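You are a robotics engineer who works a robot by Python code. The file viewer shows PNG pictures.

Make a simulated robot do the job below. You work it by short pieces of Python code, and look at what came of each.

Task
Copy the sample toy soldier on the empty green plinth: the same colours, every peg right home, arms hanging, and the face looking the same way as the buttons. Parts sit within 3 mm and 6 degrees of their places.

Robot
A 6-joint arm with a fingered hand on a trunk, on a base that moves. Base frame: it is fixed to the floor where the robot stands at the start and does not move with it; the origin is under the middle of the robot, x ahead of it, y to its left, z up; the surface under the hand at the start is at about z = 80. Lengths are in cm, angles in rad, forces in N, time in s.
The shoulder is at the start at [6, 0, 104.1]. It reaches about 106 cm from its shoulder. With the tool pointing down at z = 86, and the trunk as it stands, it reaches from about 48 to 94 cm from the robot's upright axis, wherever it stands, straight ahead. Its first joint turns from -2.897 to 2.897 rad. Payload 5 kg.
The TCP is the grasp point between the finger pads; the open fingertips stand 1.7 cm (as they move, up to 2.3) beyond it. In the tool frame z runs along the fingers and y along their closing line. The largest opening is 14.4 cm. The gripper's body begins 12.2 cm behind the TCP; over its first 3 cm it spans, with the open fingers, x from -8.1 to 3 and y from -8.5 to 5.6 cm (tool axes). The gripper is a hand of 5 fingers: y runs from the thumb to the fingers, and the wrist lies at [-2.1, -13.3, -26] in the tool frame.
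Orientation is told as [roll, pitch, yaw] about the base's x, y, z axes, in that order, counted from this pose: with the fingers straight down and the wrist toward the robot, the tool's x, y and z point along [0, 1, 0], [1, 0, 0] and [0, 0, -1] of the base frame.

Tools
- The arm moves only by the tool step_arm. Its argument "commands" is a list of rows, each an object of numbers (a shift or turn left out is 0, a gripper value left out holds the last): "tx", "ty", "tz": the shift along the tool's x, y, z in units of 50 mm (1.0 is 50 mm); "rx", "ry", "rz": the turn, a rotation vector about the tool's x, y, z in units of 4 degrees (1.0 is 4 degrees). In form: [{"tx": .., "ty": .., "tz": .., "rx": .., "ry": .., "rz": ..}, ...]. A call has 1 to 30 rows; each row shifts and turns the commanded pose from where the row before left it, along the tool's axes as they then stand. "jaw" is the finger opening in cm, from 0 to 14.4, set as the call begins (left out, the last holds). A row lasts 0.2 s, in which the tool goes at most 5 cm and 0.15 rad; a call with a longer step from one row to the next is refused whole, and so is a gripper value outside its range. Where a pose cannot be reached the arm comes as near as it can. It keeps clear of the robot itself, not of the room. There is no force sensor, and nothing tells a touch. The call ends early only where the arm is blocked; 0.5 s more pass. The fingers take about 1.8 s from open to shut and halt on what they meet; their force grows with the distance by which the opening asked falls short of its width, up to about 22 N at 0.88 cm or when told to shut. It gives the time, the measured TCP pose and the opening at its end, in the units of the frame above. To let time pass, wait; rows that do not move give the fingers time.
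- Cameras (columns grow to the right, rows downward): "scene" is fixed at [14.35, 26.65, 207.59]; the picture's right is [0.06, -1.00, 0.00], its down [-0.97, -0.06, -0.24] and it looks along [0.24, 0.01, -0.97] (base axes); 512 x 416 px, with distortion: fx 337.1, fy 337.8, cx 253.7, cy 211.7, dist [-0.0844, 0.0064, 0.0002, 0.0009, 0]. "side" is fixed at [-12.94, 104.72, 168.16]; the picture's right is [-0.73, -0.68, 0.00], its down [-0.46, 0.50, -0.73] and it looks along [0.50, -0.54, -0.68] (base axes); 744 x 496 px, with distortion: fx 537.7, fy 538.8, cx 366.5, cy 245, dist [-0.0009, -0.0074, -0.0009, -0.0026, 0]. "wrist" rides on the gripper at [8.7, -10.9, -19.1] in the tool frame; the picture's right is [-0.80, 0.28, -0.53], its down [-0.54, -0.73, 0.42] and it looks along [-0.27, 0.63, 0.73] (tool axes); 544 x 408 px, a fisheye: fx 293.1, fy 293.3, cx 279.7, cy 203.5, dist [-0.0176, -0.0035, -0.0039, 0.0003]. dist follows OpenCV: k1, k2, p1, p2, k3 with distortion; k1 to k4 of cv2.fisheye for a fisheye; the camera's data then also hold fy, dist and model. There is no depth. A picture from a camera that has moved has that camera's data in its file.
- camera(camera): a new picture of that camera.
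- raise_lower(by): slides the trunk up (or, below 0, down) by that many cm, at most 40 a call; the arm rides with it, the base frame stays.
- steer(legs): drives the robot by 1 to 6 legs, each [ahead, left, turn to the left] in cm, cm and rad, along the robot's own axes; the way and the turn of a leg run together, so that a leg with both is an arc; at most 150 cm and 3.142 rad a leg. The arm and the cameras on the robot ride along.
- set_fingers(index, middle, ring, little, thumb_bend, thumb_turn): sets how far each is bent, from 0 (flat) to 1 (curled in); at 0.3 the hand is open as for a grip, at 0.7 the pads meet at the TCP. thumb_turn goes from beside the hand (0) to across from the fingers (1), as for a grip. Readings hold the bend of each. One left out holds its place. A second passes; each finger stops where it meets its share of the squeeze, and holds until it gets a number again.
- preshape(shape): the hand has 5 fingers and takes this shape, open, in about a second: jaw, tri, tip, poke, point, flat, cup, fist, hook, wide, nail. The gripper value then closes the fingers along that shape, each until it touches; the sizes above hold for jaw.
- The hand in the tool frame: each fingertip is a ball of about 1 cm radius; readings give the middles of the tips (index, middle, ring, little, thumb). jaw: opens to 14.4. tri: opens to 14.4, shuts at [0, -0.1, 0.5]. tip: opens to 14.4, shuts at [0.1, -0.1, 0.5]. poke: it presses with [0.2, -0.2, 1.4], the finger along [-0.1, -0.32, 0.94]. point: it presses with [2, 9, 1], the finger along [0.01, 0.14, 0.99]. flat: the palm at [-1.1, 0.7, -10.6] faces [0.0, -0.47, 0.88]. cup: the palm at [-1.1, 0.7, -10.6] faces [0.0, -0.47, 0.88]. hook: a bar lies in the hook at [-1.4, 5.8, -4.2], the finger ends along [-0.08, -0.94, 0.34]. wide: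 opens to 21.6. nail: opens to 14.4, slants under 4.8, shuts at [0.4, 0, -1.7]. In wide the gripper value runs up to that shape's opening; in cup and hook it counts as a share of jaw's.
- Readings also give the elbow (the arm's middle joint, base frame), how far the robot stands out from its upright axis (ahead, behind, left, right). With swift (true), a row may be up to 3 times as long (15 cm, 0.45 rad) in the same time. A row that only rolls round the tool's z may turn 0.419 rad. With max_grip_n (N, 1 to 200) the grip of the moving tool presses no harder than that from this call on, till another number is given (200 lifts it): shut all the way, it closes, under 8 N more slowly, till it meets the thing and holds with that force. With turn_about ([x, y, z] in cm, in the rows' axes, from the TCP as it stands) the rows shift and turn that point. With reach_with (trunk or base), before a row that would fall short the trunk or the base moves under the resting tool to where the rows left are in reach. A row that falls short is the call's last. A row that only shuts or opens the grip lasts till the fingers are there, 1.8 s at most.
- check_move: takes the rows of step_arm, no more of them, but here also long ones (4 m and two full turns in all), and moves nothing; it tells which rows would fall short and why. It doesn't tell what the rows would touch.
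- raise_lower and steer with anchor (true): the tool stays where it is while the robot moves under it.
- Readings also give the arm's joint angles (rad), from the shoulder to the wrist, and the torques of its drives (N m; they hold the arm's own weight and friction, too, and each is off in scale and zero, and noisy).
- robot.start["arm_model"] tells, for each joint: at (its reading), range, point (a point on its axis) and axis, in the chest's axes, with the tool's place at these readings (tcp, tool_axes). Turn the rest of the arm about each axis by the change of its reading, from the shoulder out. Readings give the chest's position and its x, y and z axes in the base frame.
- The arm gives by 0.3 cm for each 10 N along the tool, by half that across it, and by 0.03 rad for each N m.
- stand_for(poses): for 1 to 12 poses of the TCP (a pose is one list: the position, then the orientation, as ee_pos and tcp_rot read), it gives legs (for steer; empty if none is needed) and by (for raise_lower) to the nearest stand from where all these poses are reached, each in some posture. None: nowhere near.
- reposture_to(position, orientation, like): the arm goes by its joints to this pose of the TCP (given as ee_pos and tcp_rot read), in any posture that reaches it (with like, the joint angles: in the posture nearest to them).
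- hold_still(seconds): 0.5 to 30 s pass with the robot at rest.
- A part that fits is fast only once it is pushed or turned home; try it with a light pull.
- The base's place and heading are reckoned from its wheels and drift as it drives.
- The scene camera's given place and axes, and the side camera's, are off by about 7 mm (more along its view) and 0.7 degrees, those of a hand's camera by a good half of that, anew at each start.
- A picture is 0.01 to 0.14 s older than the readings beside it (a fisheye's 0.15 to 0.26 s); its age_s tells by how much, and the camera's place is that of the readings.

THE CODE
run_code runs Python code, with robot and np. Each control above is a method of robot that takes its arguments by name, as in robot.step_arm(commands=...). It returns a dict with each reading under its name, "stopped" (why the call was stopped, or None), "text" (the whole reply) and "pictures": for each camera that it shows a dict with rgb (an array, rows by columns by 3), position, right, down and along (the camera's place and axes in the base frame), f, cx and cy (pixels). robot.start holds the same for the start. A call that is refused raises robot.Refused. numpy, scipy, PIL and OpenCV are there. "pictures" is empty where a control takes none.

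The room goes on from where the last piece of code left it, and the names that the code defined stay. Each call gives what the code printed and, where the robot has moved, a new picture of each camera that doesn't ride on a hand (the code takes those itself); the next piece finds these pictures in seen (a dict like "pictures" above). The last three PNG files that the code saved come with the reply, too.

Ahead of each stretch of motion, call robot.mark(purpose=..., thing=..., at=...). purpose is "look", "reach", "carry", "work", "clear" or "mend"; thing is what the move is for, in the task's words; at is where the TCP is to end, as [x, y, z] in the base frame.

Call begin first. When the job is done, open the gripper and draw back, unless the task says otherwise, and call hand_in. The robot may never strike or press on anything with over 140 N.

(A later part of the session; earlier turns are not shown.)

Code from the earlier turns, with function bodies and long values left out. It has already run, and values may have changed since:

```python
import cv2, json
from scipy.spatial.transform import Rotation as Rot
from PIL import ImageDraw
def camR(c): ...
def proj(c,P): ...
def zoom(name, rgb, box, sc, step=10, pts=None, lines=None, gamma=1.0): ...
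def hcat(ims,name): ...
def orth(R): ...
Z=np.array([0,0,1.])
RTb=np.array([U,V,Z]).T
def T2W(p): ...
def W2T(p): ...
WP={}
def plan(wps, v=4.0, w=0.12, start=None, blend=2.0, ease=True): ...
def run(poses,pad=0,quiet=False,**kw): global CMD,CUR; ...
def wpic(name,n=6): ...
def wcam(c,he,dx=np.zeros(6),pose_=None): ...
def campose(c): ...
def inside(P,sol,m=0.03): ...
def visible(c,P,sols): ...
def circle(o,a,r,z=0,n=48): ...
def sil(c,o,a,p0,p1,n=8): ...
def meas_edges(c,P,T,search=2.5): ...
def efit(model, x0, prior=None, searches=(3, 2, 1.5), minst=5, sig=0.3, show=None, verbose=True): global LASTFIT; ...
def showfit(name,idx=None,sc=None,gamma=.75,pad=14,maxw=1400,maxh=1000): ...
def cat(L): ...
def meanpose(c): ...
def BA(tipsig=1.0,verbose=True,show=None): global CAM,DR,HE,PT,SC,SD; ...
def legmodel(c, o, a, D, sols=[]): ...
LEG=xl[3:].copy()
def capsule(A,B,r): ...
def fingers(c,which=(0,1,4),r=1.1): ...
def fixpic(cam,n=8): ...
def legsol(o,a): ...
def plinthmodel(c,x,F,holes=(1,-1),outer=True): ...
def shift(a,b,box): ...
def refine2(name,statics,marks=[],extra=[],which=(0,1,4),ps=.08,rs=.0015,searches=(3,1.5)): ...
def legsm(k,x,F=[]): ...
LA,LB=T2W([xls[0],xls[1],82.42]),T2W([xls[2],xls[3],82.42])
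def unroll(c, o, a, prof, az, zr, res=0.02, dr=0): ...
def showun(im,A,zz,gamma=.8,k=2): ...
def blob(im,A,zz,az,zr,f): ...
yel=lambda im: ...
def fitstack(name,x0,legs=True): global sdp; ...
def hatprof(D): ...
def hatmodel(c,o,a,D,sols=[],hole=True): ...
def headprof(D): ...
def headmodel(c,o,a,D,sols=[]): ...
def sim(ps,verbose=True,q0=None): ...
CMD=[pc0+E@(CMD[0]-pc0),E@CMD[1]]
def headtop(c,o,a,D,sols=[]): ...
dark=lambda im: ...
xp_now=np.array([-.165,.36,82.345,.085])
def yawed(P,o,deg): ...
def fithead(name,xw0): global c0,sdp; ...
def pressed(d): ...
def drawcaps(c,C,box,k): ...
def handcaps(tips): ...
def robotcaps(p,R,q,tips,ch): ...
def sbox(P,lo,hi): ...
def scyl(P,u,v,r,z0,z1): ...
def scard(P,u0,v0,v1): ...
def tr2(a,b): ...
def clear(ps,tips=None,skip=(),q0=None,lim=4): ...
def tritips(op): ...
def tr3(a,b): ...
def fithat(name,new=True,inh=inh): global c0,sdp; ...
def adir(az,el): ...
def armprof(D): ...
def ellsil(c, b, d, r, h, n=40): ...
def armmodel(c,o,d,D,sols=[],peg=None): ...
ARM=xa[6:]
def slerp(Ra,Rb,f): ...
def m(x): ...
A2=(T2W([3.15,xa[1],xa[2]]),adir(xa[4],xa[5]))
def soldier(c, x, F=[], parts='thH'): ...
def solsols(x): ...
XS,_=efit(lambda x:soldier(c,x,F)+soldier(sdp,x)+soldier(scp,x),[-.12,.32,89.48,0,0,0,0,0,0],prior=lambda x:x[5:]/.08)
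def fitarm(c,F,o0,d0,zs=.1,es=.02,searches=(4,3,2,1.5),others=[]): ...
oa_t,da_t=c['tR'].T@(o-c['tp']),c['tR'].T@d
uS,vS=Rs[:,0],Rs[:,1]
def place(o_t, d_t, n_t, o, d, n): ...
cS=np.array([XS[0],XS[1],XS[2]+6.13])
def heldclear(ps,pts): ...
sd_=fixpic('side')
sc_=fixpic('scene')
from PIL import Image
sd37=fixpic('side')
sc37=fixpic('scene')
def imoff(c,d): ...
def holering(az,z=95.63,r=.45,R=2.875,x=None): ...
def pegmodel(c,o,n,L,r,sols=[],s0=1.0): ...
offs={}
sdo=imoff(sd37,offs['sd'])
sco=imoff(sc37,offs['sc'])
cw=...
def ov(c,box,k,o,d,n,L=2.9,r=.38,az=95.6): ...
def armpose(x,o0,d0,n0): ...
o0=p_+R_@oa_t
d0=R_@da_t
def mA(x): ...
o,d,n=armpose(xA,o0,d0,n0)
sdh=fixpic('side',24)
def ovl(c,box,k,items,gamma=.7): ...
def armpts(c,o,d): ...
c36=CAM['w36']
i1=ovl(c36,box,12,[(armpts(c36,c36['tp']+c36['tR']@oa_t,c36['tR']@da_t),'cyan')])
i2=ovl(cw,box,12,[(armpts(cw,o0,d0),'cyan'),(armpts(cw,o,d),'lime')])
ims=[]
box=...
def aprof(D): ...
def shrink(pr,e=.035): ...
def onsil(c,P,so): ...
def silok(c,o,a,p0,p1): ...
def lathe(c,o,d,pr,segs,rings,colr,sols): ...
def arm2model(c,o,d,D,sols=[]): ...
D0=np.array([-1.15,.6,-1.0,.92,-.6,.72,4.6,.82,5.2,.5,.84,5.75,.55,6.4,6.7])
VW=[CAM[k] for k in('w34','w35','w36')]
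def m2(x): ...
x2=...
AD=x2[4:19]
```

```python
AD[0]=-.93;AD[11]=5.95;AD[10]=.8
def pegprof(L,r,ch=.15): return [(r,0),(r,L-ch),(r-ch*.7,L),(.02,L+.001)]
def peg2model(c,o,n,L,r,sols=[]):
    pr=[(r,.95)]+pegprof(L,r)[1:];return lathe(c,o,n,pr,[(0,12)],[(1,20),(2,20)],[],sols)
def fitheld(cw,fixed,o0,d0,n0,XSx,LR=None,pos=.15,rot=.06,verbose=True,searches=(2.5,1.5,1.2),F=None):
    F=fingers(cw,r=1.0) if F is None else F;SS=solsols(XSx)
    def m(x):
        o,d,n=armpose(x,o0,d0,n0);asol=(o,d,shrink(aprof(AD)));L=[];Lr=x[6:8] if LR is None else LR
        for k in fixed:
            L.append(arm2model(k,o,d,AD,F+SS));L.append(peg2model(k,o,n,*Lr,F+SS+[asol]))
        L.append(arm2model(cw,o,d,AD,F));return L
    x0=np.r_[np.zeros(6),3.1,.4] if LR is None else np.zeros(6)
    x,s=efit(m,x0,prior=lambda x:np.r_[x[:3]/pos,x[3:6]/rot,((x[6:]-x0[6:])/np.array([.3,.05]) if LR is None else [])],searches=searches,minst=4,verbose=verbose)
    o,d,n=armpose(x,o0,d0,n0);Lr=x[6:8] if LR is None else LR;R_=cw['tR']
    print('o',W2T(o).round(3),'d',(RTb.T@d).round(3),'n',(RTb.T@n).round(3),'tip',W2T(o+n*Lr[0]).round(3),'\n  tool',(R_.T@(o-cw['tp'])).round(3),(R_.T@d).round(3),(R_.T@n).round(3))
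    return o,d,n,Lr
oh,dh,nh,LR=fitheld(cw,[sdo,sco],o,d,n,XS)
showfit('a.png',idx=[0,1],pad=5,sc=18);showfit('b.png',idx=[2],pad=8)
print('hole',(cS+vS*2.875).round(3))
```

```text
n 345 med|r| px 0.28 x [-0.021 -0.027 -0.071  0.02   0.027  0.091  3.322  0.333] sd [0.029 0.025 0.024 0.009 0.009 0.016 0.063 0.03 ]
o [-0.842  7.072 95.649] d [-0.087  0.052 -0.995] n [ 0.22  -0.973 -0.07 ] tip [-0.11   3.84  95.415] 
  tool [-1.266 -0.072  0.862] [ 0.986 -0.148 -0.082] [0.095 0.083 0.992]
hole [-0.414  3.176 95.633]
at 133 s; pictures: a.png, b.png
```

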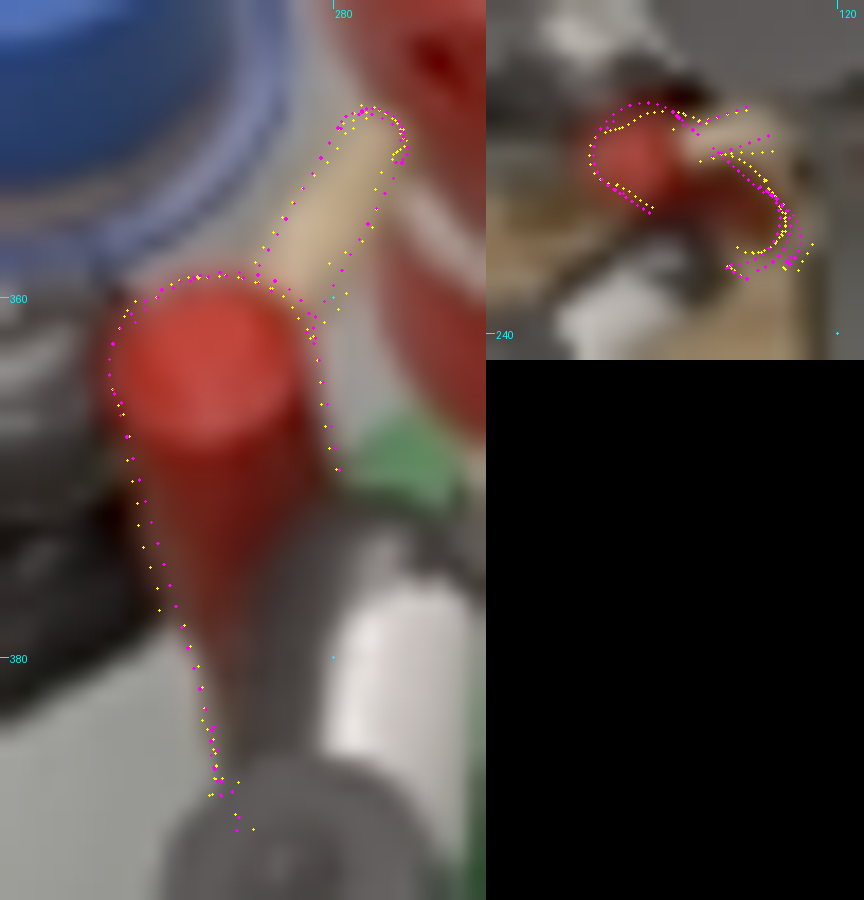

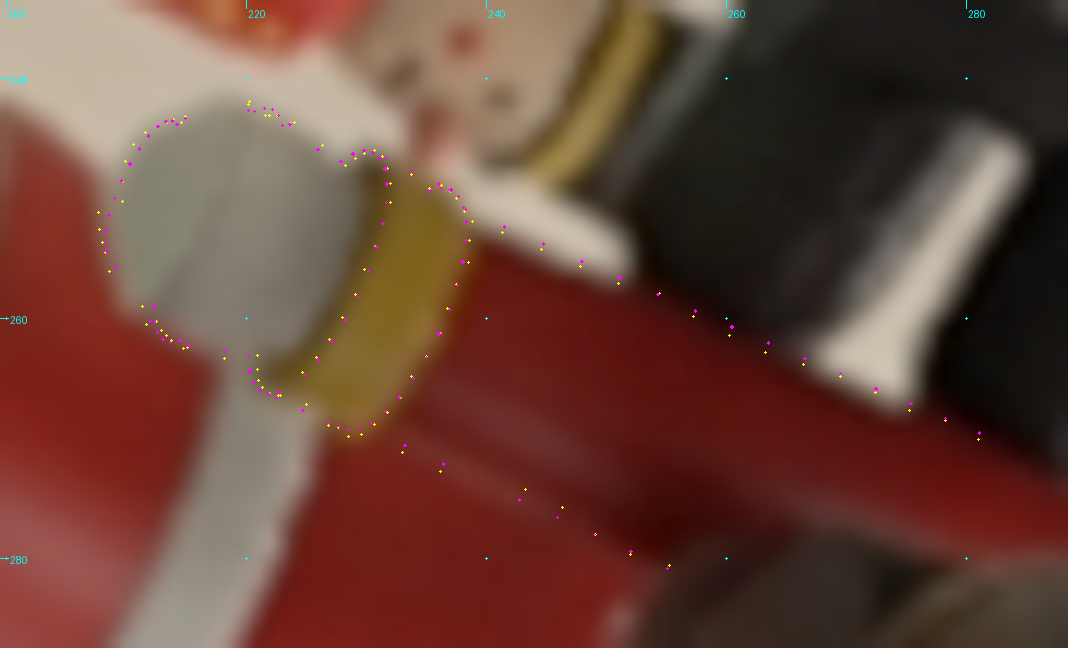

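```python
from scipy.ndimage import gaussian_filter, binary_dilation
def rays(c,box,ss):
    us=box[0]-.5+(np.arange((box[2]-box[0])*ss)+.5)/ss;vs=box[1]-.5+(np.arange((box[3]-box[1])*ss)+.5)/ss
    uu,vv=np.meshgrid(us,vs);x=(uu-c['cx'])/c['f'];y=(vv-c['cy'])/c['fy'];d=c['dist']
    if c['model']=='fisheye':
        td=np.hypot(x,y);th=td.copy()
        for _ in range(20): th=td/(1+d[0]*th**2+d[1]*th**4+d[2]*th**6+d[3]*th**8)
        v=np.stack([x/td*np.sin(th),y/td*np.sin(th),np.cos(th)],-1)
    else:
        x0,y0=x.copy(),y.copy()
        for _ in range(20):
            r2=x0**2+y0**2;k=1+d[0]*r2+d[1]*r2**2+d[4]*r2**3
            x0,y0=(x-2*d[2]*x0*y0-d[3]*(r2+2*x0**2))/k,(y-d[2]*(r2+2*y0**2)-2*d[3]*x0*y0)/k
        v=np.stack([x0,y0,np.ones_like(x0)],-1);v/=np.linalg.norm(v,axis=-1,keepdims=True)
    return v@camR(c)
def trace(pos,Dv,so):
    o,a,pr=so;a=np.asarray(a,float);w=np.asarray(pos)-o;wz=w@a;wr=w-wz*a;dz=Dv@a;dr=Dv-dz[...,None]*a
    A0=(dr*dr).sum(-1);B0=dr@wr;C0=wr@wr;T=np.full(dz.shape,np.inf);I=np.full(dz.shape,-1);K=[]
    pr=[(0,pr[0][1]-1e-4)]+list(pr)+[(0,pr[-1][1]+1e-4)]
    for i,((r0,z0),(r1,z1)) in enumerate(zip(pr[:-1],pr[1:])):
        if abs(z1-z0)<5e-3:
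            t=(z0-wz)/dz;rr=A0*t*t+2*B0*t+C0;ok=(rr<=max(r0,r1)**2)&(rr>=min(r0,r1)**2)&(t>0)&(t<T);T[ok]=t[ok];I[ok]=i
        else:
            k=(r1-r0)/(z1-z0);e=r0+k*(wz-z0);f=k*dz;A=A0-f*f;B=B0-e*f;C=C0-e*e;ds=B*B-A*C;sq=np.sqrt(np.maximum(ds,0))
            for t in((-B-sq)/A,(-B+sq)/A):
                z=wz+t*dz;ok=(ds>0)&(z>=min(z0,z1))&(z<=max(z0,z1))&(t>0)&(t<T);T[ok]=t[ok];I[ok]=i
        L=np.hypot(r1-r0,z1-z0)+1e-12;K.append(((z1-z0)/L,-(r1-r0)/L))
    K=np.array(K);Tt=np.where(I>=0,T,0);rad=wr+dr*Tt[...,None];rad/=np.linalg.norm(rad,axis=-1,keepdims=True)+1e-12
    N=K[I,0][...,None]*rad+K[I,1][...,None]*a
    return T,I-1,N
YC=np.array([[.299,.587,.114],[-.169,-.331,.5],[.5,-.419,-.081]])
class Win:
    def __init__(s,c,bg,box,occ=[],ign=[],ss=6,near=None):
        s.c=c;s.box=box;s.ss=ss;s.D=rays(c,box,ss);cut=lambda im:im[box[1]:box[3],box[0]:box[2]].astype(float)@YC.T
        s.I=cut(c['rgb']);s.B=cut(bg);s.Tocc=np.full(s.D.shape[:2],np.inf)
        for so in occ: s.Tocc=np.minimum(s.Tocc,trace(c['position'],s.D,so)[0])
        m=np.zeros(s.D.shape[:2],bool)
        for so in ign: m|=np.isfinite(trace(c['position'],s.D,so)[0])
        s.W=s.down(m.astype(float),.7)<.08
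        if near:
            m=np.zeros(s.D.shape[:2],bool)
            for so in near: m|=np.isfinite(trace(c['position'],s.D,so)[0])
            s.W&=binary_dilation(s.down(m.astype(float),.3)>.3,iterations=3)
        s.W[:2]=s.W[-2:]=False;s.W[:,:2]=s.W[:,-2:]=False
    def down(s,a,sg):
        a=cv2.GaussianBlur(a.astype(np.float32),(0,0),sg*s.ss);h,w=a.shape[:2];return a.reshape(h//s.ss,s.ss,w//s.ss,s.ss,*a.shape[2:]).mean((1,3))
    def res(s,parts,sg=(.55,1.1),keep=False):
        # parts: list of (solid, material per segment)
        T=s.Tocc.copy();M=np.full(T.shape,-1);N=np.zeros(T.shape+(3,))
        for so,mats in parts:
            t,i,n=trace(s.c['position'],s.D,so);ok=t<T;T[ok]=t[ok];M[ok]=np.array(mats)[np.clip(i[ok],0,len(mats)-1)];N[ok]=n[ok]
        Nc=N@camR(s.c).T;Bs=[(M>=0).astype(float)];reg=[]
        for m in sorted({m for _,ms in parts for m in ms}):
            k=(M==m).astype(float);Bs+=[k,k*Nc[...,0],k*Nc[...,1],k*Nc[...,2]];reg+=[.02,.15,.15,.3]
        Bs=np.stack(Bs,-1);out=[];H,W=s.I.shape[:2];yy,xx=np.mgrid[:H,:W];xx=xx/W-.5;yy=yy/H-.5;S=[]
        Dn=[np.concatenate([s.down(Bs[...,i:i+4],g).reshape(H,W,-1) for i in range(0,Bs.shape[-1],4)],-1) for g in sg]
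        for ch in range(3):
            d=Dn[min(ch,1)];b=(1-d[...,0])*s.B[...,ch]
            if ch==0: X=np.dstack([d[...,1:],b,b*xx,b*yy]);rg=reg+[0,0,0];y=s.I[...,0]
            else: X=np.dstack([d[...,1:],b,1-d[...,0]]);rg=reg+[0,.5];y=s.I[...,ch]
            co=np.linalg.lstsq(np.vstack([X[s.W],np.diag(rg)]),np.r_[y[s.W],np.zeros(len(rg))],rcond=None)[0]
            S.append(X@co);out.append((X@co-y)[s.W])
        if keep: s.S=np.dstack(S)
        return np.concatenate(out)
    def show(s,k=14):
        f=lambda a:Image.fromarray(np.clip(a@np.linalg.inv(YC).T*np.where(s.W,1,.5)[...,None],0,255).astype(np.uint8)).resize((a.shape[1]*k,a.shape[0]*k),Image.NEAREST)
        return [f(s.I),f(s.S),f((s.I-s.S)*3+[128,0,0])]
def armparts(o,d,n,L,r): return [((o,d,aprof(AD)),[0,0,0,1,1,1,2,2,2]),((o,n,pegprof(L,r)),[3,3,3])]
def bbox(c,P,pad): 
    uv=proj(c,P);return (int(uv[:,0].min())-pad,int(uv[:,1].min())-pad,int(uv[:,0].max())+pad+1,int(uv[:,1].max())+pad+1)
BG={'side':sd_['rgb'],'scene':sc_['rgb']}
sdh=imoff(sdh,offs['sd']);sch=imoff(fixpic('scene',24),offs['sc'])
F=fingers(cw,r=1.05);SS=solsols(XS);pts=[oh-dh*1.2,oh+dh*6.6,oh+nh*3.3];near=[p[0] for p in armparts(oh,dh,nh,3.3,.4)]
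W1=Win(sdh,BG['side'],bbox(sdh,pts,10),SS,F,near=near);W2=Win(sch,BG['scene'],bbox(sch,pts,8),SS,F,near=near)
import time;t=time.time()
for W in(W1,W2): r_=W.res(armparts(oh,dh,nh,3.3,.38),keep=True);print(len(r_),r_.std(),time.time()-t)
hcat(W1.show(11),'a.png');hcat(W2.show(15),'b.png')
```

```text
990 6.150344804469524 0.16748356819152832
351 5.606322461337497 0.22730755805969238
at 133 s; pictures: a.png, b.png
```

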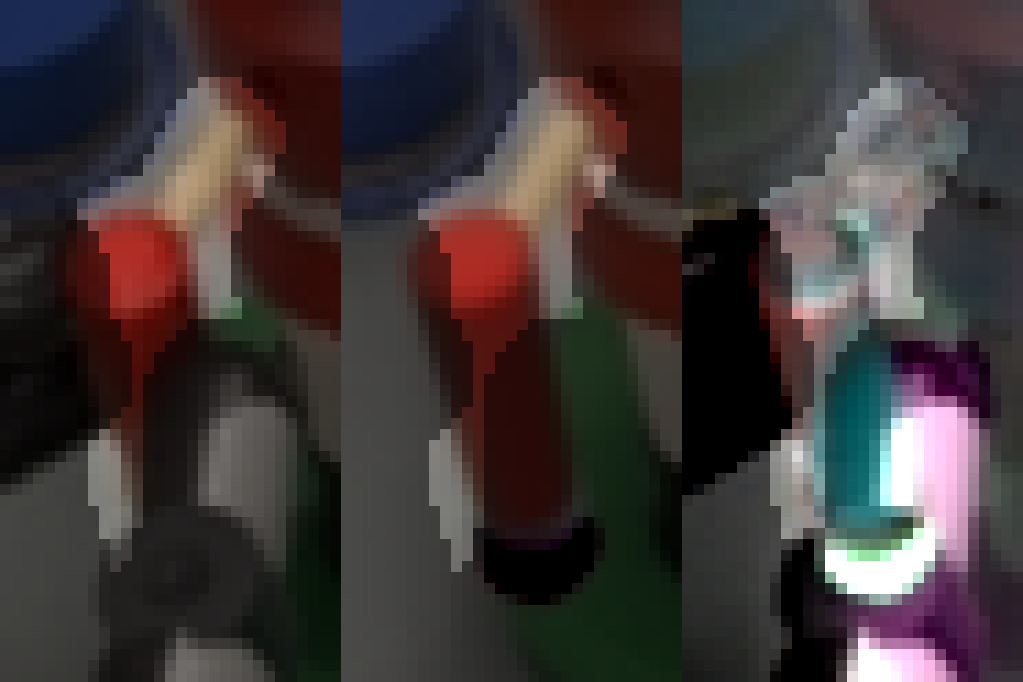

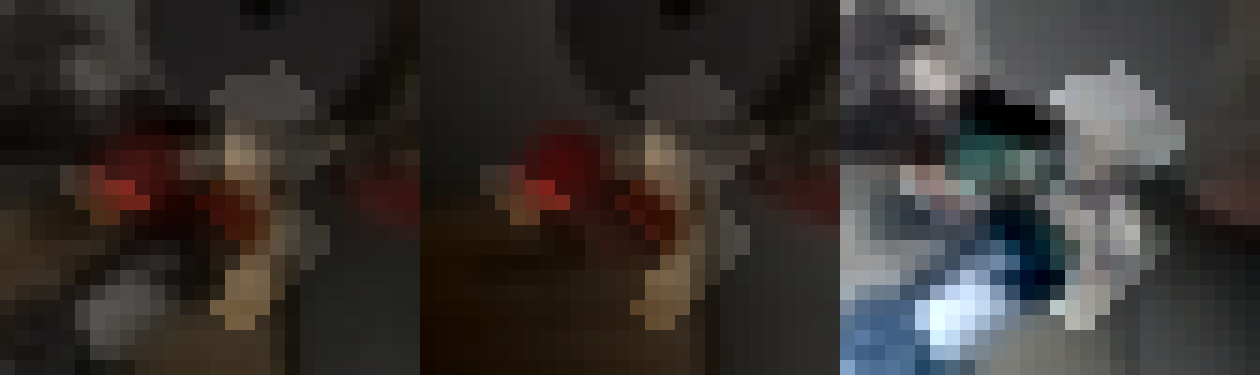

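```python
def fparts(c,offs_,which=(0,1,4),r=1.0):
    p,R=c['tp'],c['tR'];S=[]
    for k,i in enumerate(which):
        t=c['tips'][i]+offs_[3*k:3*k+3];b=np.array([0,1.3,-2.2]) if i<4 else np.array([0,-1.2,-2.6])
        S.append((capsule(p+R@t,p+R@(t+b),r),[4 if i<4 else 5]*7))
    return S
def edgeterm(model,x,se):
    M=[]
    for it in model(x):
        c,P,T,sols=it[:4];m,n,st=meas_edges(c,P,T,se);ok=(st>4)&(visible(c,P,sols) if sols else True)
        if len(it)>4: ok&=it[4](None)
        M.append((m,n,ok,np.minimum(1,st/20)))
    return lambda x:np.concatenate([((((proj(it[0],it[1])-m)*n).sum(1))*w)[ok]/.3 for it,(m,n,ok,w) in zip(model(x),M)])
def gn(res,x,steps,it=6,fs=1.5):
    x=np.array(x,float);wt=lambda r:1/np.sqrt(1+(r/fs)**2);cost=lambda r:np.log1p((r/fs)**2).sum()
    for _ in range(it):
        r=res(x);J=np.stack([(res(x+np.eye(len(x))[i]*h)-res(x-np.eye(len(x))[i]*h))/(2*h) for i,h in enumerate(steps)],1)
        w=wt(r);dx=-np.linalg.lstsq(J*w[:,None],r*w,rcond=None)[0]
        cs=[cost(res(x+a*dx)) for a in(.5,1,2,3.5)];k=int(np.argmin(cs))
        if cs[k]>=cost(r):break
        x=x+(.5,1,2,3.5)[k]*dx
    return x,np.sqrt(np.diag(np.linalg.inv((J*w[:,None]).T@(J*w[:,None]))))*2
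def absfit(cw,sdh,sch,o0,d0,n0,XSx,L0=3.2,r0=.38,sL=.3,sr=.05,sg=(.5,1.1),pos=.2,rot=.1,it=5,bg=None):
    bg=bg or BG
    SS=solsols(XSx);pts=[o0-d0*1.2,o0+d0*6.6,o0+n0*3.3];near=[p[0] for p in armparts(o0,d0,n0,L0,.4)]
    Ws=[Win(sdh,bg['side'],bbox(sdh,pts,9),SS,near=near),Win(sch,bg['scene'],bbox(sch,pts,7),SS,near=near)]
    F=fingers(cw,r=1.0);em=lambda x:[arm2model(cw,*armpose(x,o0,d0,n0)[:2],AD,F)]
    x=np.r_[np.zeros(6),L0,r0,np.zeros(9)];x0=x.copy();sp=np.r_[[pos]*3,[rot]*3,sL,sr,[.12]*9]
    parts=lambda x:armparts(*armpose(x,o0,d0,n0),*x[6:8])+fparts(cw,x[8:])
    for se in(1.5,1.0):
        et=edgeterm(em,x,se)
        x,s=gn(lambda x:np.r_[Ws[0].res(parts(x),sg)/3,Ws[1].res(parts(x),sg)/3,et(x),(x-x0)/sp],x,[.03]*3+[.012]*3+[.05,.025]+[.05]*9,it=it)
    print('rms',[W.res(parts(x),sg,keep=True).std().round(2) for W in Ws],'edge',np.median(np.abs(et(x))*.3).round(2),'L,r',x[6:8].round(3),'sd',s[:8].round(3),'f',x[8:].round(2))
    o,d,n=armpose(x,o0,d0,n0);R_=cw['tR']
    print('o',W2T(o).round(3),'d',(RTb.T@d).round(3),'n',(RTb.T@n).round(3),'tip',W2T(o+n*x[6]).round(3),'\n  tool',(R_.T@(o-cw['tp'])).round(3),(R_.T@d).round(3),(R_.T@n).round(3))
    return o,d,n,x,Ws
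t=time.time()
o1,d1,n1,x1,Ws=absfit(cw,sdh,sch,oh,dh,nh,XS,it=3);print(time.time()-t)
hcat(Ws[0].show(11),'a.png');hcat(Ws[1].show(15),'b.png')
```

```text
rms [np.float64(14.77), np.float64(5.62)] edge 0.27 L,r [3.063 0.38 ] sd [0.011 0.008 0.013 0.004 0.005 0.011 0.044 0.017] f [ 0.24 -0.   -0.12 -0.04 -0.33  0.06  0.11  0.11  0.04]
o [-0.901  7.189 95.789] d [-0.048 -0.013 -0.999] n [ 0.171 -0.985  0.004] tip [-0.376  4.172 95.803] 
  tool [-1.411 -0.105  0.74 ] [ 0.993 -0.118 -0.012] [0.017 0.038 0.999]
52.92152237892151
at 133 s; pictures: a.png, b.png
```

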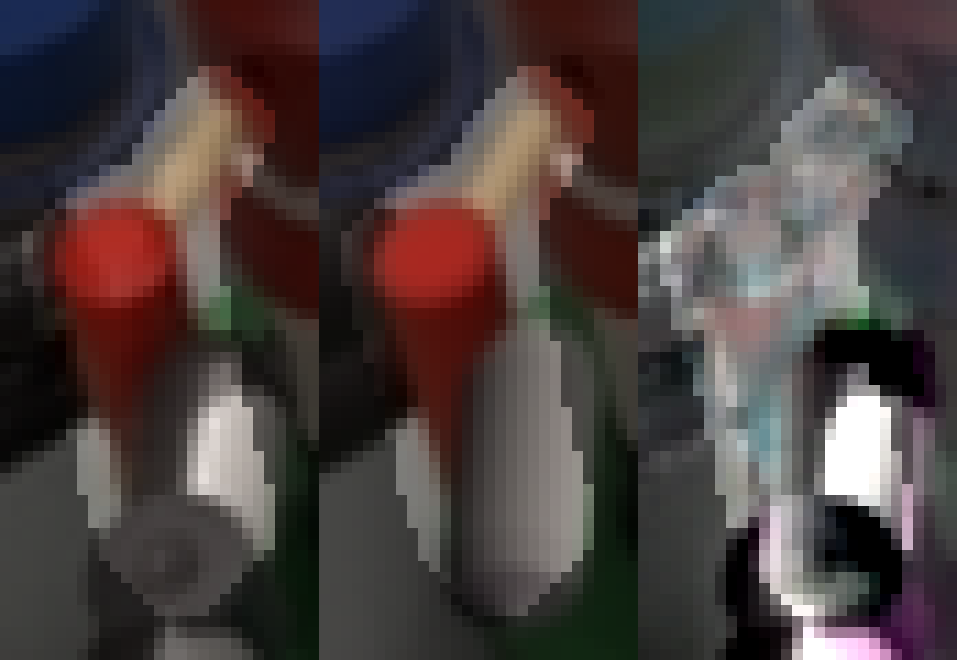

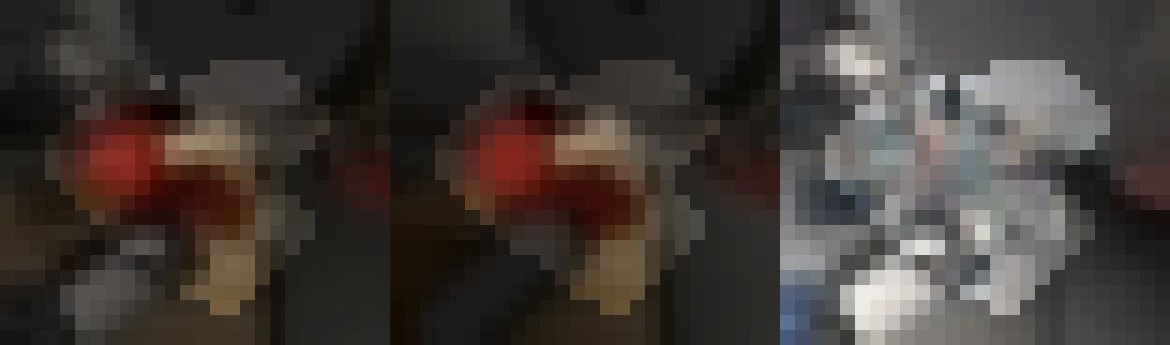

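```python
def _res(s,parts,sg=(.55,1.1),keep=False):
    T=s.Tocc.copy();M=np.full(T.shape,-1);N=np.zeros(T.shape+(3,))
    for so,mats in parts:
        t,i,n=trace(s.c['position'],s.D,so);ok=t<T;T[ok]=t[ok];M[ok]=np.array(mats)[np.clip(i[ok],0,len(mats)-1)];N[ok]=n[ok]
    Nc=N@camR(s.c).T;Bs=[(M>=0).astype(float)];reg=[]
    for m in sorted({m for _,ms in parts for m in ms}):
        k=(M==m).astype(float);Bs+=[k,k*Nc[...,0],k*Nc[...,1],k*Nc[...,2]];reg+=[.02,.15,.15,.3]
    Bs=np.stack(Bs,-1);out=[];H,W=s.I.shape[:2];yy,xx=np.mgrid[:H,:W];xx=xx/W-.5;yy=yy/H-.5;S=[]
    if not hasattr(s,'oc'): s.oc=s.down(np.isfinite(s.Tocc).astype(float),.5)
    Dn=[np.concatenate([s.down(Bs[...,i:i+4],g).reshape(H,W,-1) for i in range(0,Bs.shape[-1],4)],-1) for g in sg]
    for ch in range(3):
        d=Dn[min(ch,1)];b=(1-d[...,0])*s.B[...,ch];b1=b*(1-s.oc)
        if ch==0: X=np.dstack([d[...,1:],b,b1,b1*xx,b1*yy]);rg=reg+[0,10,20,20]
        else: X=np.dstack([d[...,1:],b,1-d[...,0]]);rg=reg+[0,.5]
        y=s.I[...,ch];co=np.linalg.lstsq(np.vstack([X[s.W],np.diag(rg)]),np.r_[y[s.W],np.zeros(len(rg))],rcond=None)[0]
        S.append(X@co);out.append((X@co-y)[s.W])
    if keep: s.S=np.dstack(S)
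    return np.concatenate(out)
Win.res=_res
def absfit(cw,sdh,sch,o0,d0,n0,XSx,L0=3.1,r0=.38,sL=.3,sr=.05,sg=(.5,1.1),pos=.2,rot=.1,it=3,bg=None,f0=None,ss=5):
    bg=bg or BG;f0=np.zeros(9) if f0 is None else f0
    SS=solsols(XSx);pts=[o0-d0*1.2,o0+d0*6.6,o0+n0*3.3];near=[p[0] for p in armparts(o0,d0,n0,L0,.4)]
    p,R=cw['tp'],cw['tR'];th=cw['tips'][4]+f0[6:];ign=[capsule(p+R@th,p+R@(th+[0,-1.2,-2.6]),.45),capsule(p+R@(th+[0,-1.2,-2.6]),p+R@(th+[0,-2,-6]),1.2)]
    Ws=[Win(sdh,bg['side'],bbox(sdh,pts,8),SS,ign,near=near,ss=ss),Win(sch,bg['scene'],bbox(sch,pts,6),SS,ign,near=near,ss=ss+2)]
    F=fingers(cw,r=1.0);em=lambda x:[arm2model(cw,*armpose(x,o0,d0,n0)[:2],AD,F)]
    x=np.r_[np.zeros(6),L0,r0,f0];x0=np.r_[x[:8],np.zeros(9)];sp=np.r_[[pos]*3,[rot]*3,sL,sr,[.12]*9]
    parts=lambda x:armparts(*armpose(x,o0,d0,n0),*x[6:8])+fparts(cw,x[8:])
    for se in(1.5,1.0):
        et=edgeterm(em,x,se)
        x,s=gn(lambda x:np.r_[Ws[0].res(parts(x),sg)/3,Ws[1].res(parts(x),sg)/3,et(x),(x-x0)/sp],x,[.03]*3+[.012]*3+[.05,.025]+[.05]*9,it=it)
    print('rms',[W.res(parts(x),sg,keep=True).std().round(2) for W in Ws],'edge',np.median(np.abs(et(x))*.3).round(2),'L,r',x[6:8].round(3),'sd',s[:8].round(3),'f',x[8:].round(2))
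    o,d,n=armpose(x,o0,d0,n0);R_=cw['tR']
    print('o',W2T(o).round(3),'d',(RTb.T@d).round(3),'n',(RTb.T@n).round(3),'tip',W2T(o+n*x[6]).round(3),'\n  tool',(R_.T@(o-cw['tp'])).round(3),(R_.T@d).round(3),(R_.T@n).round(3))
    return o,d,n,x,Ws
t=time.time()
o1,d1,n1,x1,Ws=absfit(cw,sdh,sch,o1,d1,n1,XS,f0=x1[8:]);print(time.time()-t)
pp=armparts(o1,d1,n1,*x1[6:8])+fparts(cw,x1[8:])
for sg in[(.2,.8),(.35,1.0),(.5,1.1),(.65,1.3),(.8,1.6)]: print(sg,[[a.std().round(2) for a in np.split(W.res(pp,sg),3)] for W in Ws])
hcat(Ws[0].show(11),'a.png');hcat(Ws[1].show(15),'b.png')
```

```text
rms [np.float64(4.2), np.float64(4.18)] edge 0.26 L,r [3.076 0.407] sd [0.01  0.007 0.012 0.004 0.005 0.011 0.037 0.016] f [ 0.27  0.   -0.11 -0.02 -0.32  0.06  0.15  0.12 -0.03]
o [-0.905  7.188 95.786] d [-0.046 -0.012 -0.999] n [ 0.171 -0.985  0.004] tip [-0.38   4.158 95.8  ] 
  tool [-1.408 -0.109  0.741] [ 0.993 -0.116 -0.012] [0.017 0.037 0.999]
30.51724672317505
(0.2, 0.8) [[np.float64(7.78), np.float64(1.1), np.float64(2.34)], [np.float64(8.56), np.float64(0.86), np.float64(1.3)]]
(0.35, 1.0) [[np.float64(7.35), np.float64(0.93), np.float64(1.8)], [np.float64(7.78), np.float64(0.76), np.float64(1.02)]]
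(0.5, 1.1) [[np.float64(7.03), np.float64(0.87), np.float64(1.62)], [np.float64(7.14), np.float64(0.73), np.float64(0.96)]]
(0.65, 1.3) [[np.float64(6.96), np.float64(0.83), np.float64(1.45)], [np.float64(6.9), np.float64(0.71), np.float64(0.98)]]
(0.8, 1.6) [[np.float64(7.13), np.float64(0.87), np.float64(1.63)], [np.float64(7.08), np.float64(0.77), np.float64(1.21)]]
at 133 s; pictures: a.png, b.png
```

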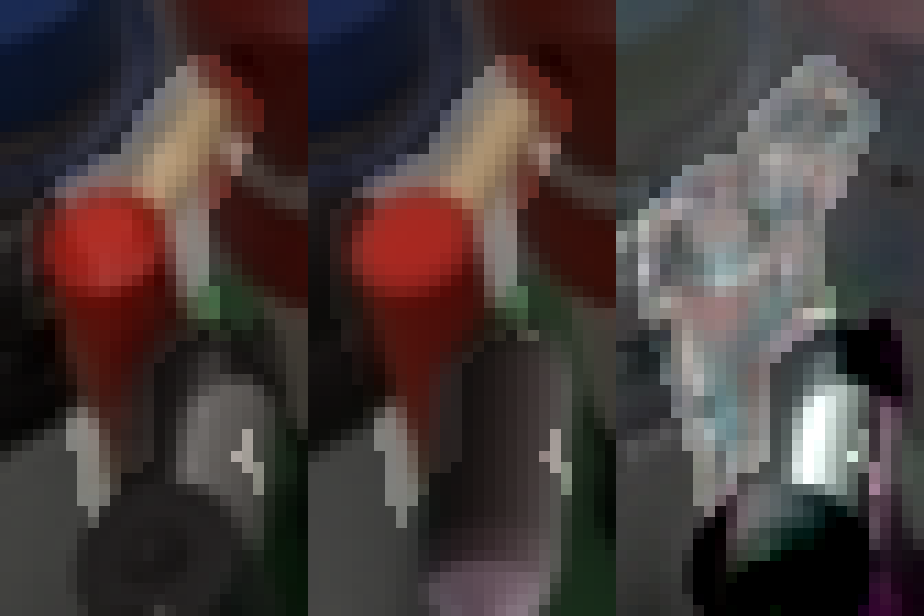

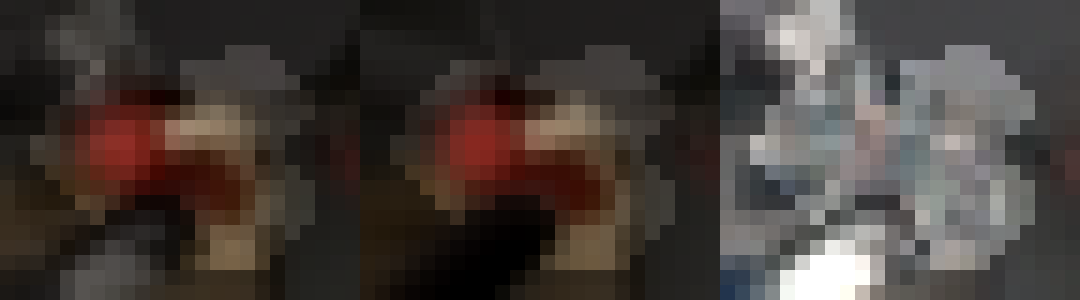

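```python
PL=3.08
oE=T2W([-.89,7.165,95.765]);dE=RTb@np.array([-.05,-.003,-1]);dE/=np.linalg.norm(dE);nE=RTb@np.array([.162,-.987,0]);nE-=dE*(nE@dE);nE/=np.linalg.norm(nE)
oa_t,da_t,na_t=cw['tR'].T@(oE-cw['tp']),cw['tR'].T@dE,cw['tR'].T@nE;print(oa_t,da_t,na_t)
def retarget(o,d,n,o2,d2,n2,gain=1.):
    # command that takes the held part from (o,d,n) to (o2,d2,n2), base frame
    Rr=orth(np.array([d2,n2,np.cross(d2,n2)]).T@np.array([d,n,np.cross(d,n)]));return o2+Rr@(CMD[0]-o),Rr@CMD[1]
hA=cS+uS*.03+Z*.04
def armtarget(gap,side=1,h=None):
    h=hA if h is None else h
    return T2W(h+side*vS*(2.875+PL+gap)),-Z,RTb@(-side*vS)
P1=retarget(oE,dE,nE,*armtarget(.33))
print(W2T(P1[0])-W2T(CMD[0]),RTb.T@Rot.from_matrix(P1[1]@CMD[1].T).as_rotvec())
ps=plan([P1],v=.5,w=.04);_=clear(ps,skip=('arm1',),lim=4)
robot.mark(purpose='carry',thing='first arm',at=[float(x) for x in retarget(oE,dE,nE,*armtarget(-2.15))[0].round(1)])
r=run(ps)
def look(name,statics=None,extra=[],n=16):
    c=wpic(name);sd=imoff(fixpic('side',n),offs['sd']);sc=imoff(fixpic('scene',n),offs['sc']);FX[name]=(sd,sc);return c,sd,sc
FX={'w37':(sdh,sch)}
c,sd,sc=look('w38')
def hatshift(a,b):
    print('hat shift side',shift(FX[a][0]['rgb'],FX[b][0]['rgb'],(266,275,306,322)),'scene',shift(FX[a][1]['rgb'],FX[b][1]['rgb'],(108,206,130,224)),'plinth',shift(FX[a][0]['rgb'],FX[b][0]['rgb'],(308,358,338,412)))
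hatshift('w37','w38')
def camA(name,XSx=None):
    XSx=XS if XSx is None else XSx
    c0=WP[name];meanpose(c0);p_,R_=c0['pose'];o0=p_+R_@oa_t;d0=R_@da_t
    return refine2(name,[lambda c,F:soldier(c,XSx,F,'t')[0],lambda c,F:plinthmodel(c,xp_now,F,holes=()),lambda c,F:legmodel(c,LA,Z,LEG,F+solsols(XSx)[:1])],[],extra=[capsule(o0-d0*.5,o0+d0*6,1.05),capsule(T2W([-3.5,14,82]),T2W([-3.5,14,83.5]),2.2)])
cw=camA('w38')
def heldat(cw): return cw['tp']+cw['tR']@oa_t,cw['tR']@da_t,cw['tR']@na_t
def report(o,d,n,side=1,h=None):
    h=cS if h is None else h
    e=W2T(o+n*PL)-h;eo=W2T(o)-h;dT=RTb.T@d;nT=RTb.T@n
    print('  tip: gap %.2f du %.2f dz %.2f | root du %.2f dz %.2f | yaw %.1f pitch %.1f swing %.1f'%(side*e@vS-2.875,e@uS,e[2],eo@uS,eo[2],np.degrees(nT@uS),np.degrees(nT[2]),np.degrees(dT@uS)))
report(*heldat(cw))
o1,d1,n1,x1,Ws=absfit(cw,sd,sc,*heldat(cw),XS,L0=PL,sL=.05,r0=.4,sr=.02,sg=(.6,1.25),f0=x1[8:]);report(o1,d1,n1)
hcat(Ws[0].show(11),'a.png');hcat(Ws[1].show(15),'b.png')
hcat([ov(sd,(265,333,305,378),16,o1,d1,n1,PL,.4),zoom(None,sd['rgb'],(265,333,305,378),16,step=5,gamma=.8)],'c.png')
```

```text
[-1.38591392 -0.09910576  0.76559462] [ 0.99266773 -0.11880585 -0.02227007] [0.02571832 0.02757021 0.99928897]
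[ 0.29136848 -0.60474062 -0.07989027] [ 0.00137737 -0.0500379  -0.06480347]
end q [-1.27  1.    1.12 -2.42  2.45 -0.32] max step [0.01 0.02 0.03 0.03 0.04 0.02] min|q6| 2.34 err 0.0000 
  clear: {'table': (1.5, 'row3', 'camera'), 'soldier': (2.9, 'row3', 'thumb1')}
t 135.1 stop None pos [32.35, 79.02, 94.03] T [-0.47  7.56 94.03] rot [-1.596, -0.116, 0.29] open 0.94
  q [-1.272, 1.0, 0.0, 1.117, -2.419, 2.456, -0.323] tau [0.59, -35.43, 0.12, -12.22, -2.77, -1.27, 0.42] chest [-14.29, 34.21, 96.24]
  bend [0.69, 0.67, 1.0, 1.0, 0.67, 1.0] tips [[1.34, 1.34, 0.45], [-1.24, 1.52, 0.51], [-3.46, -0.61, -9.4], [-5.18, -0.84, -10.08], [0.01, -1.68, 0.36]]
  rows 4 meas-cmd T [-0.03  0.12 -0.42] rot [-0.0011  0.0027 -0.0025]
hat shift side (array([-0.  , -0.01], dtype=float32), 1.0) scene (array([0.01, 0.02], dtype=float32), 0.993) plinth (array([-0.,  0.], dtype=float32), 1.0)
n 246 med|r| px 0.23 x [ 0.011 -0.11   0.187 -0.    -0.005  0.   ] sd [0.022 0.036 0.011 0.001 0.003 0.001]
w38 TCP T [-0.549  7.423 94.243] -cmd [-0.11 -0.02 -0.21]
  tip: gap 0.44 du -0.01 dz 0.00 | root du -0.01 dz -0.01 | yaw -0.0 pitch 0.2 swing 0.1
rms [np.float64(4.63), np.float64(4.14)] edge 0.28 L,r [3.082 0.401] sd [0.011 0.009 0.016 0.005 0.006 0.007 0.028 0.013] f [ 0.12 -0.02 -0.11  0.12 -0.19  0.07  0.33  0.12  0.09]
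o [-0.765  6.639 95.658] d [ 0.019 -0.017 -1.   ] n [ 0.088 -0.996  0.018] tip [-0.494  3.569 95.714] 
  tool [-1.417 -0.098  0.805] [ 0.995 -0.103 -0.008] [0.01 0.02 1.  ]
  tip: gap 0.40 du -0.04 dz 0.08 | root du -0.01 dz 0.02 | yaw -0.5 pitch 1.0 swing 1.0
at 135 s; pictures: scene, side, a.png, b.png, c.png
```

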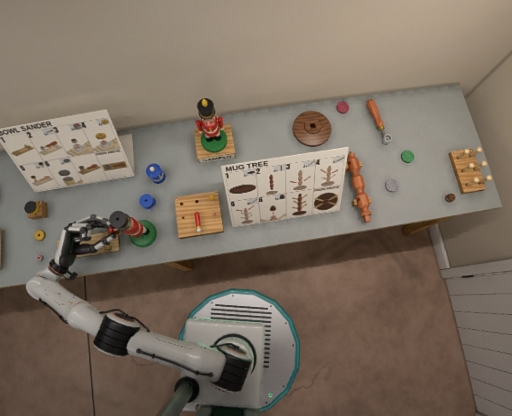

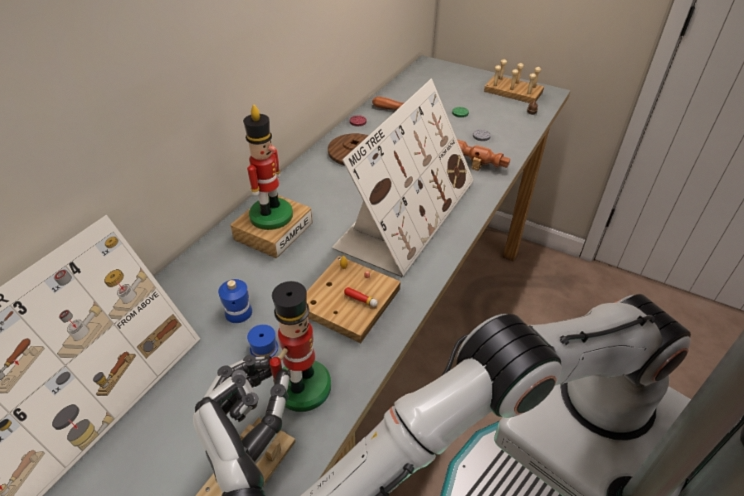

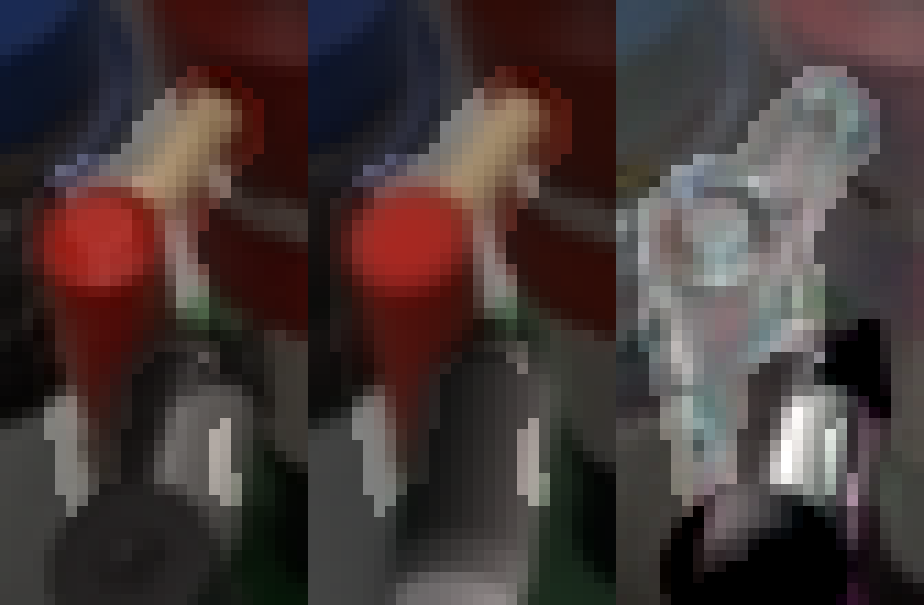

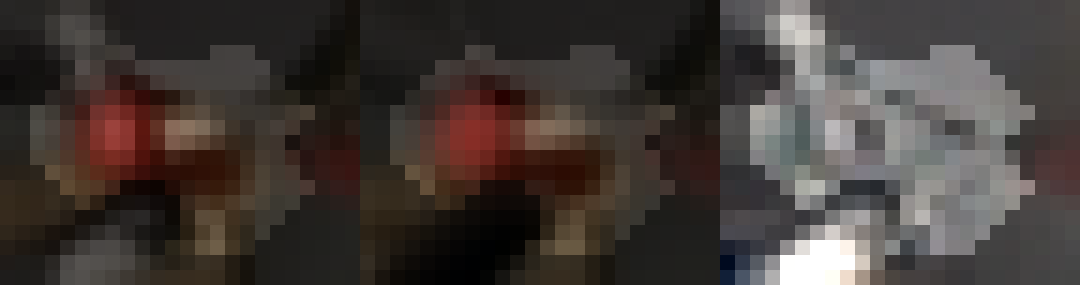

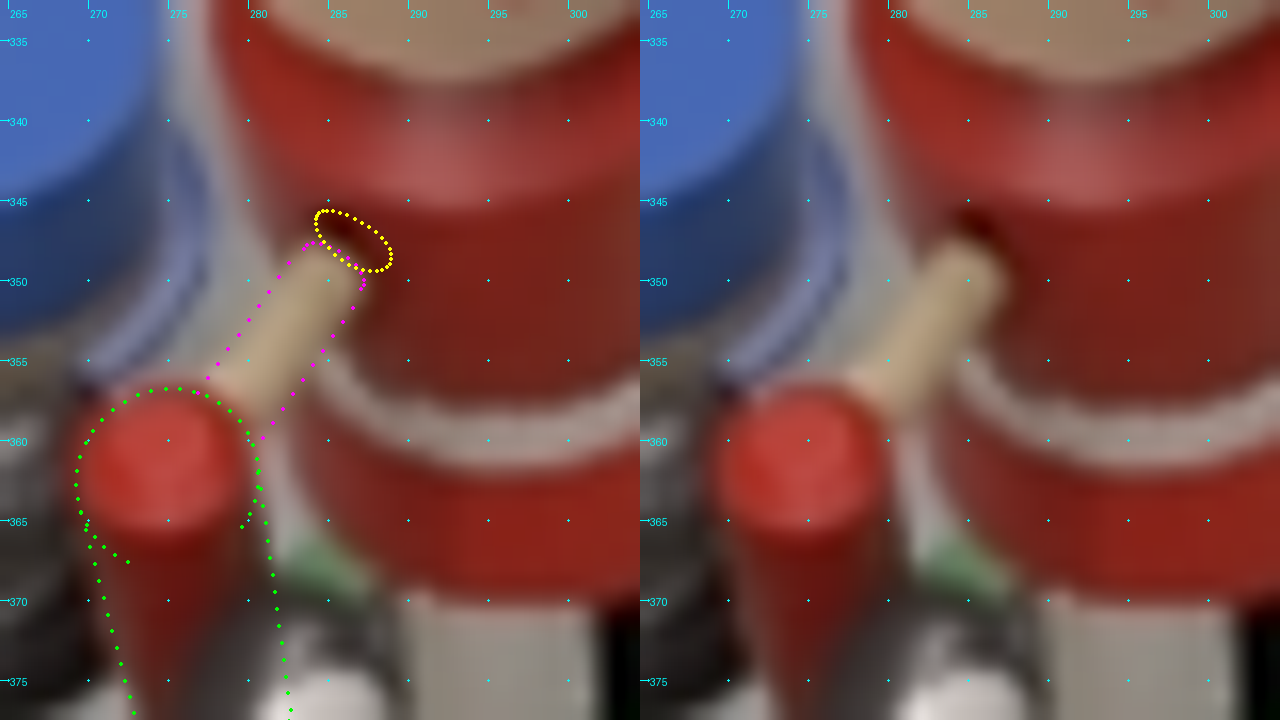

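```python
robot.mark(purpose='work',thing='first arm',at=[float(x) for x in (CMD[0]+RTb@(-vS*2.6)).round(1)])
r=run(plan([(CMD[0]+RTb@(-vS*.9+uS*.03),CMD[1])],v=.25,ease=False))
c,sd,sc=look('w39');hatshift('w38','w39');cw=camA('w39');report(*heldat(cw))
hcat([zoom(None,FX[k][0]['rgb'],(260,275,315,385),8,step=10,gamma=.8) for k in('w38','w39')],'a.png')
```

```text
t 136.2 stop None pos [32.64, 78.16, 93.94] T [-0.37  6.66 93.94] rot [-1.596, -0.116, 0.29] open 0.94
  q [-1.265, 0.977, 0.0, 1.161, -2.402, 2.436, -0.29] tau [0.88, -34.94, 0.05, -12.48, -2.83, -1.19, 0.36] chest [-14.29, 34.2, 96.24]
  bend [0.69, 0.67, 1.0, 1.0, 0.67, 1.0] tips [[1.34, 1.34, 0.45], [-1.24, 1.52, 0.51], [-3.46, -0.61, -9.4], [-5.18, -0.84, -10.08], [0.01, -1.68, 0.36]]
  rows 4 meas-cmd T [-0.05  0.11 -0.51] rot [-0.0011  0.0027 -0.0025]
hat shift side (array([ 0.16, -0.05], dtype=float32), 0.998) scene (array([0.05, 0.01], dtype=float32), 0.975) plinth (array([-0.02,  0.05], dtype=float32), 0.999)
n 161 med|r| px 0.33 x [-0.225  0.218  0.04  -0.    -0.     0.   ] sd [0.039 0.054 0.019 0.002 0.002 0.001]
w39 TCP T [-0.556  6.871 93.965] -cmd [-0.23  0.32 -0.49]
  tip: gap -0.11 du -0.06 dz -0.28 | root du -0.06 dz -0.28 | yaw 0.0 pitch 0.1 swing -0.2
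at 136 s; pictures: scene, side, a.png
```

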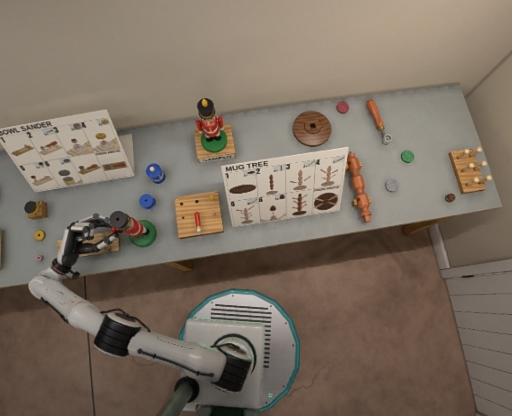

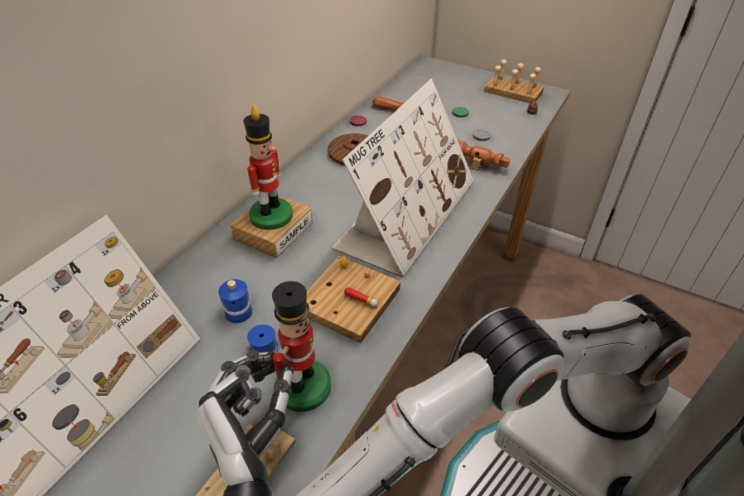

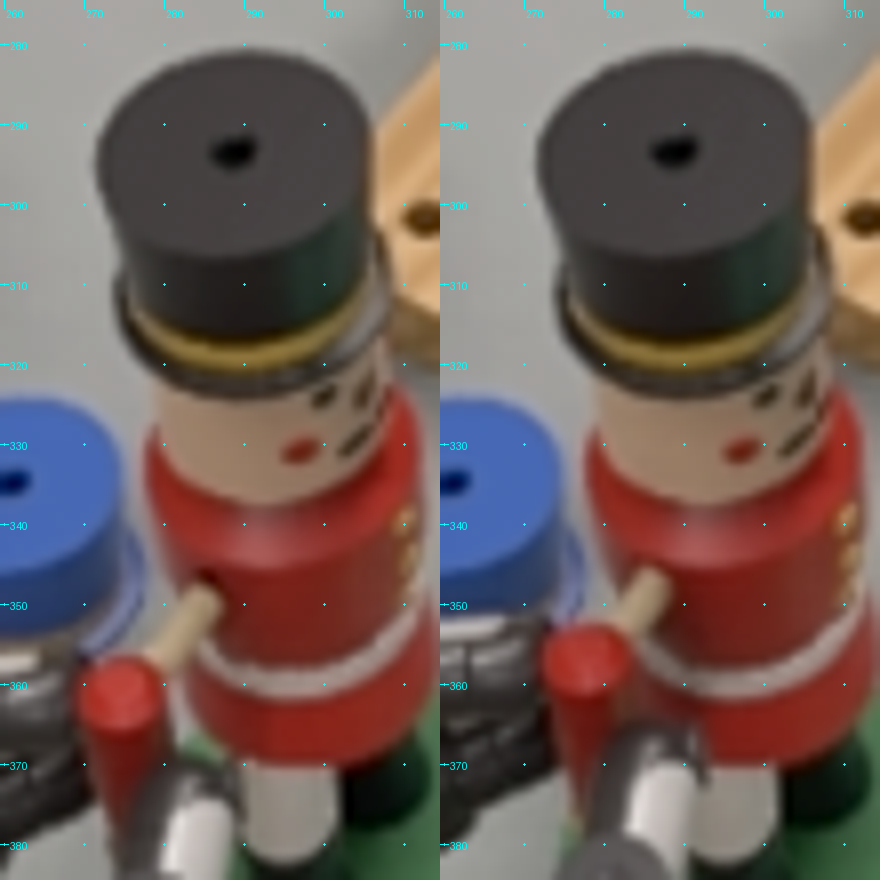

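```python
def refine3(name,statics,extra=[],x0=np.zeros(6),which=(0,1,4),ps=.08,rs=.0015,searches=(3,1.5,1.2)):
    c0=WP[name];meanpose(c0);F=fingers(wcam(c0,HE,x0),which)+extra
    x,sd=efit(lambda x:[f(wcam(c0,HE,x),F) for f in statics],x0,prior=lambda x:np.r_[(x-x0)[:3]/ps,(x-x0)[3:]/rs]*2,searches=searches)
    CAM[name]=wcam(c0,HE,x);DX[name]=x;print(name,'TCP T',W2T(CAM[name]['tp']).round(3),'-cmd',(RTb.T@(CAM[name]['tp']-c0['cmd'][0])).round(2));return CAM[name]
DX={}
def camA(name,XSx=None,x0=np.array([0,-.13,.2,0,-.002,0])):
    XSx=XS if XSx is None else XSx
    c0=WP[name];meanpose(c0);p_,R_=c0['pose'];o0=p_+x0[:3]+R_@oa_t;d0=R_@da_t
    return refine3(name,[lambda c,F:soldier(c,XSx,F,'t')[0],lambda c,F:plinthmodel(c,xp_now,F,holes=()),lambda c,F:legmodel(c,LA,Z,LEG,F+solsols(XSx)[:1]),lambda c,F:legmodel(c,LB,Z,LEG,F+solsols(XSx)[:1]+[legsol(LA,Z)])],extra=[capsule(o0-d0*.5,o0+d0*6,1.05),capsule(T2W([-3.5,14,82]),T2W([-3.5,14,83.5]),2.2)],x0=x0)
for k in('w37','w38','w39'):
    cw=camA(k);report(*heldat(cw));print('   ee',W2T(WP[k]['ee'][0]).round(2),'cam',W2T(campose(WP[k])[0]).round(2))
showfit('a.png')
sd,sc=FX['w39']
o1,d1,n1,x1,Ws=absfit(cw,sd,sc,*heldat(cw),XS,L0=PL,sL=.01,r0=.4,sr=.02,sg=(.6,1.25),f0=x1[8:]);report(o1,d1,n1)
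hcat(Ws[0].show(11),'b.png')
```

```text
n 310 med|r| px 0.22 x [-0.225  0.115  0.221 -0.004 -0.002 -0.   ] sd [0.023 0.029 0.018 0.002 0.002 0.002]
w37 TCP T [-0.955  8.238 94.386] -cmd [-0.22  0.19 -0.15]
  tip: gap 1.28 du -0.02 dz 0.14 | root du -0.21 dz 0.15 | yaw 3.7 pitch -0.0 swing -2.8
   ee [-0.8   8.13 94.2 ] cam [-0.72  8.03 94.13]
n 267 med|r| px 0.21 x [ 0.013 -0.127  0.19  -0.    -0.006 -0.   ] sd [0.021 0.033 0.01  0.001 0.003 0.002]
w38 TCP T [-0.551  7.406 94.245] -cmd [-0.11 -0.04 -0.21]
  tip: gap 0.42 du -0.01 dz 0.01 | root du -0.01 dz -0.00 | yaw -0.0 pitch 0.2 swing 0.2
   ee [-0.47  7.56 94.03] cam [-0.6   7.51 94.08]
n 247 med|r| px 0.20 x [ 0.041 -0.043  0.33  -0.    -0.005 -0.019] sd [0.049 0.037 0.01  0.001 0.003 0.008]
w39 TCP T [-0.354  6.558 94.255] -cmd [-0.03  0.01 -0.2 ]
  tip: gap -0.44 du 0.03 dz 0.01 | root du 0.09 dz 0.00 | yaw -1.1 pitch 0.2 swing 0.1
   ee [-0.37  6.66 93.94] cam [-0.39  6.56 93.91]
rms [np.float64(4.81), np.float64(3.5)] edge 0.19 L,r [3.08  0.395] sd [0.012 0.009 0.012 0.004 0.005 0.007 0.02  0.013] f [ 0.44  0.01 -0.02  0.24 -0.24  0.16  0.26  0.04  0.06]
o [-0.682  5.728 95.681] d [ 0.037 -0.011 -0.999] n [ 0.103 -0.995  0.015] tip [-0.366  2.664 95.727] 
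  tool [-1.439 -0.196  0.85 ] [ 0.996 -0.084 -0.012] [0.017 0.053 0.998]
  tip: gap -0.51 du -0.00 dz 0.09 | root du -0.02 dz 0.05 | yaw 0.3 pitch 0.9 swing 2.0
at 136 s; pictures: a.png, b.png
```

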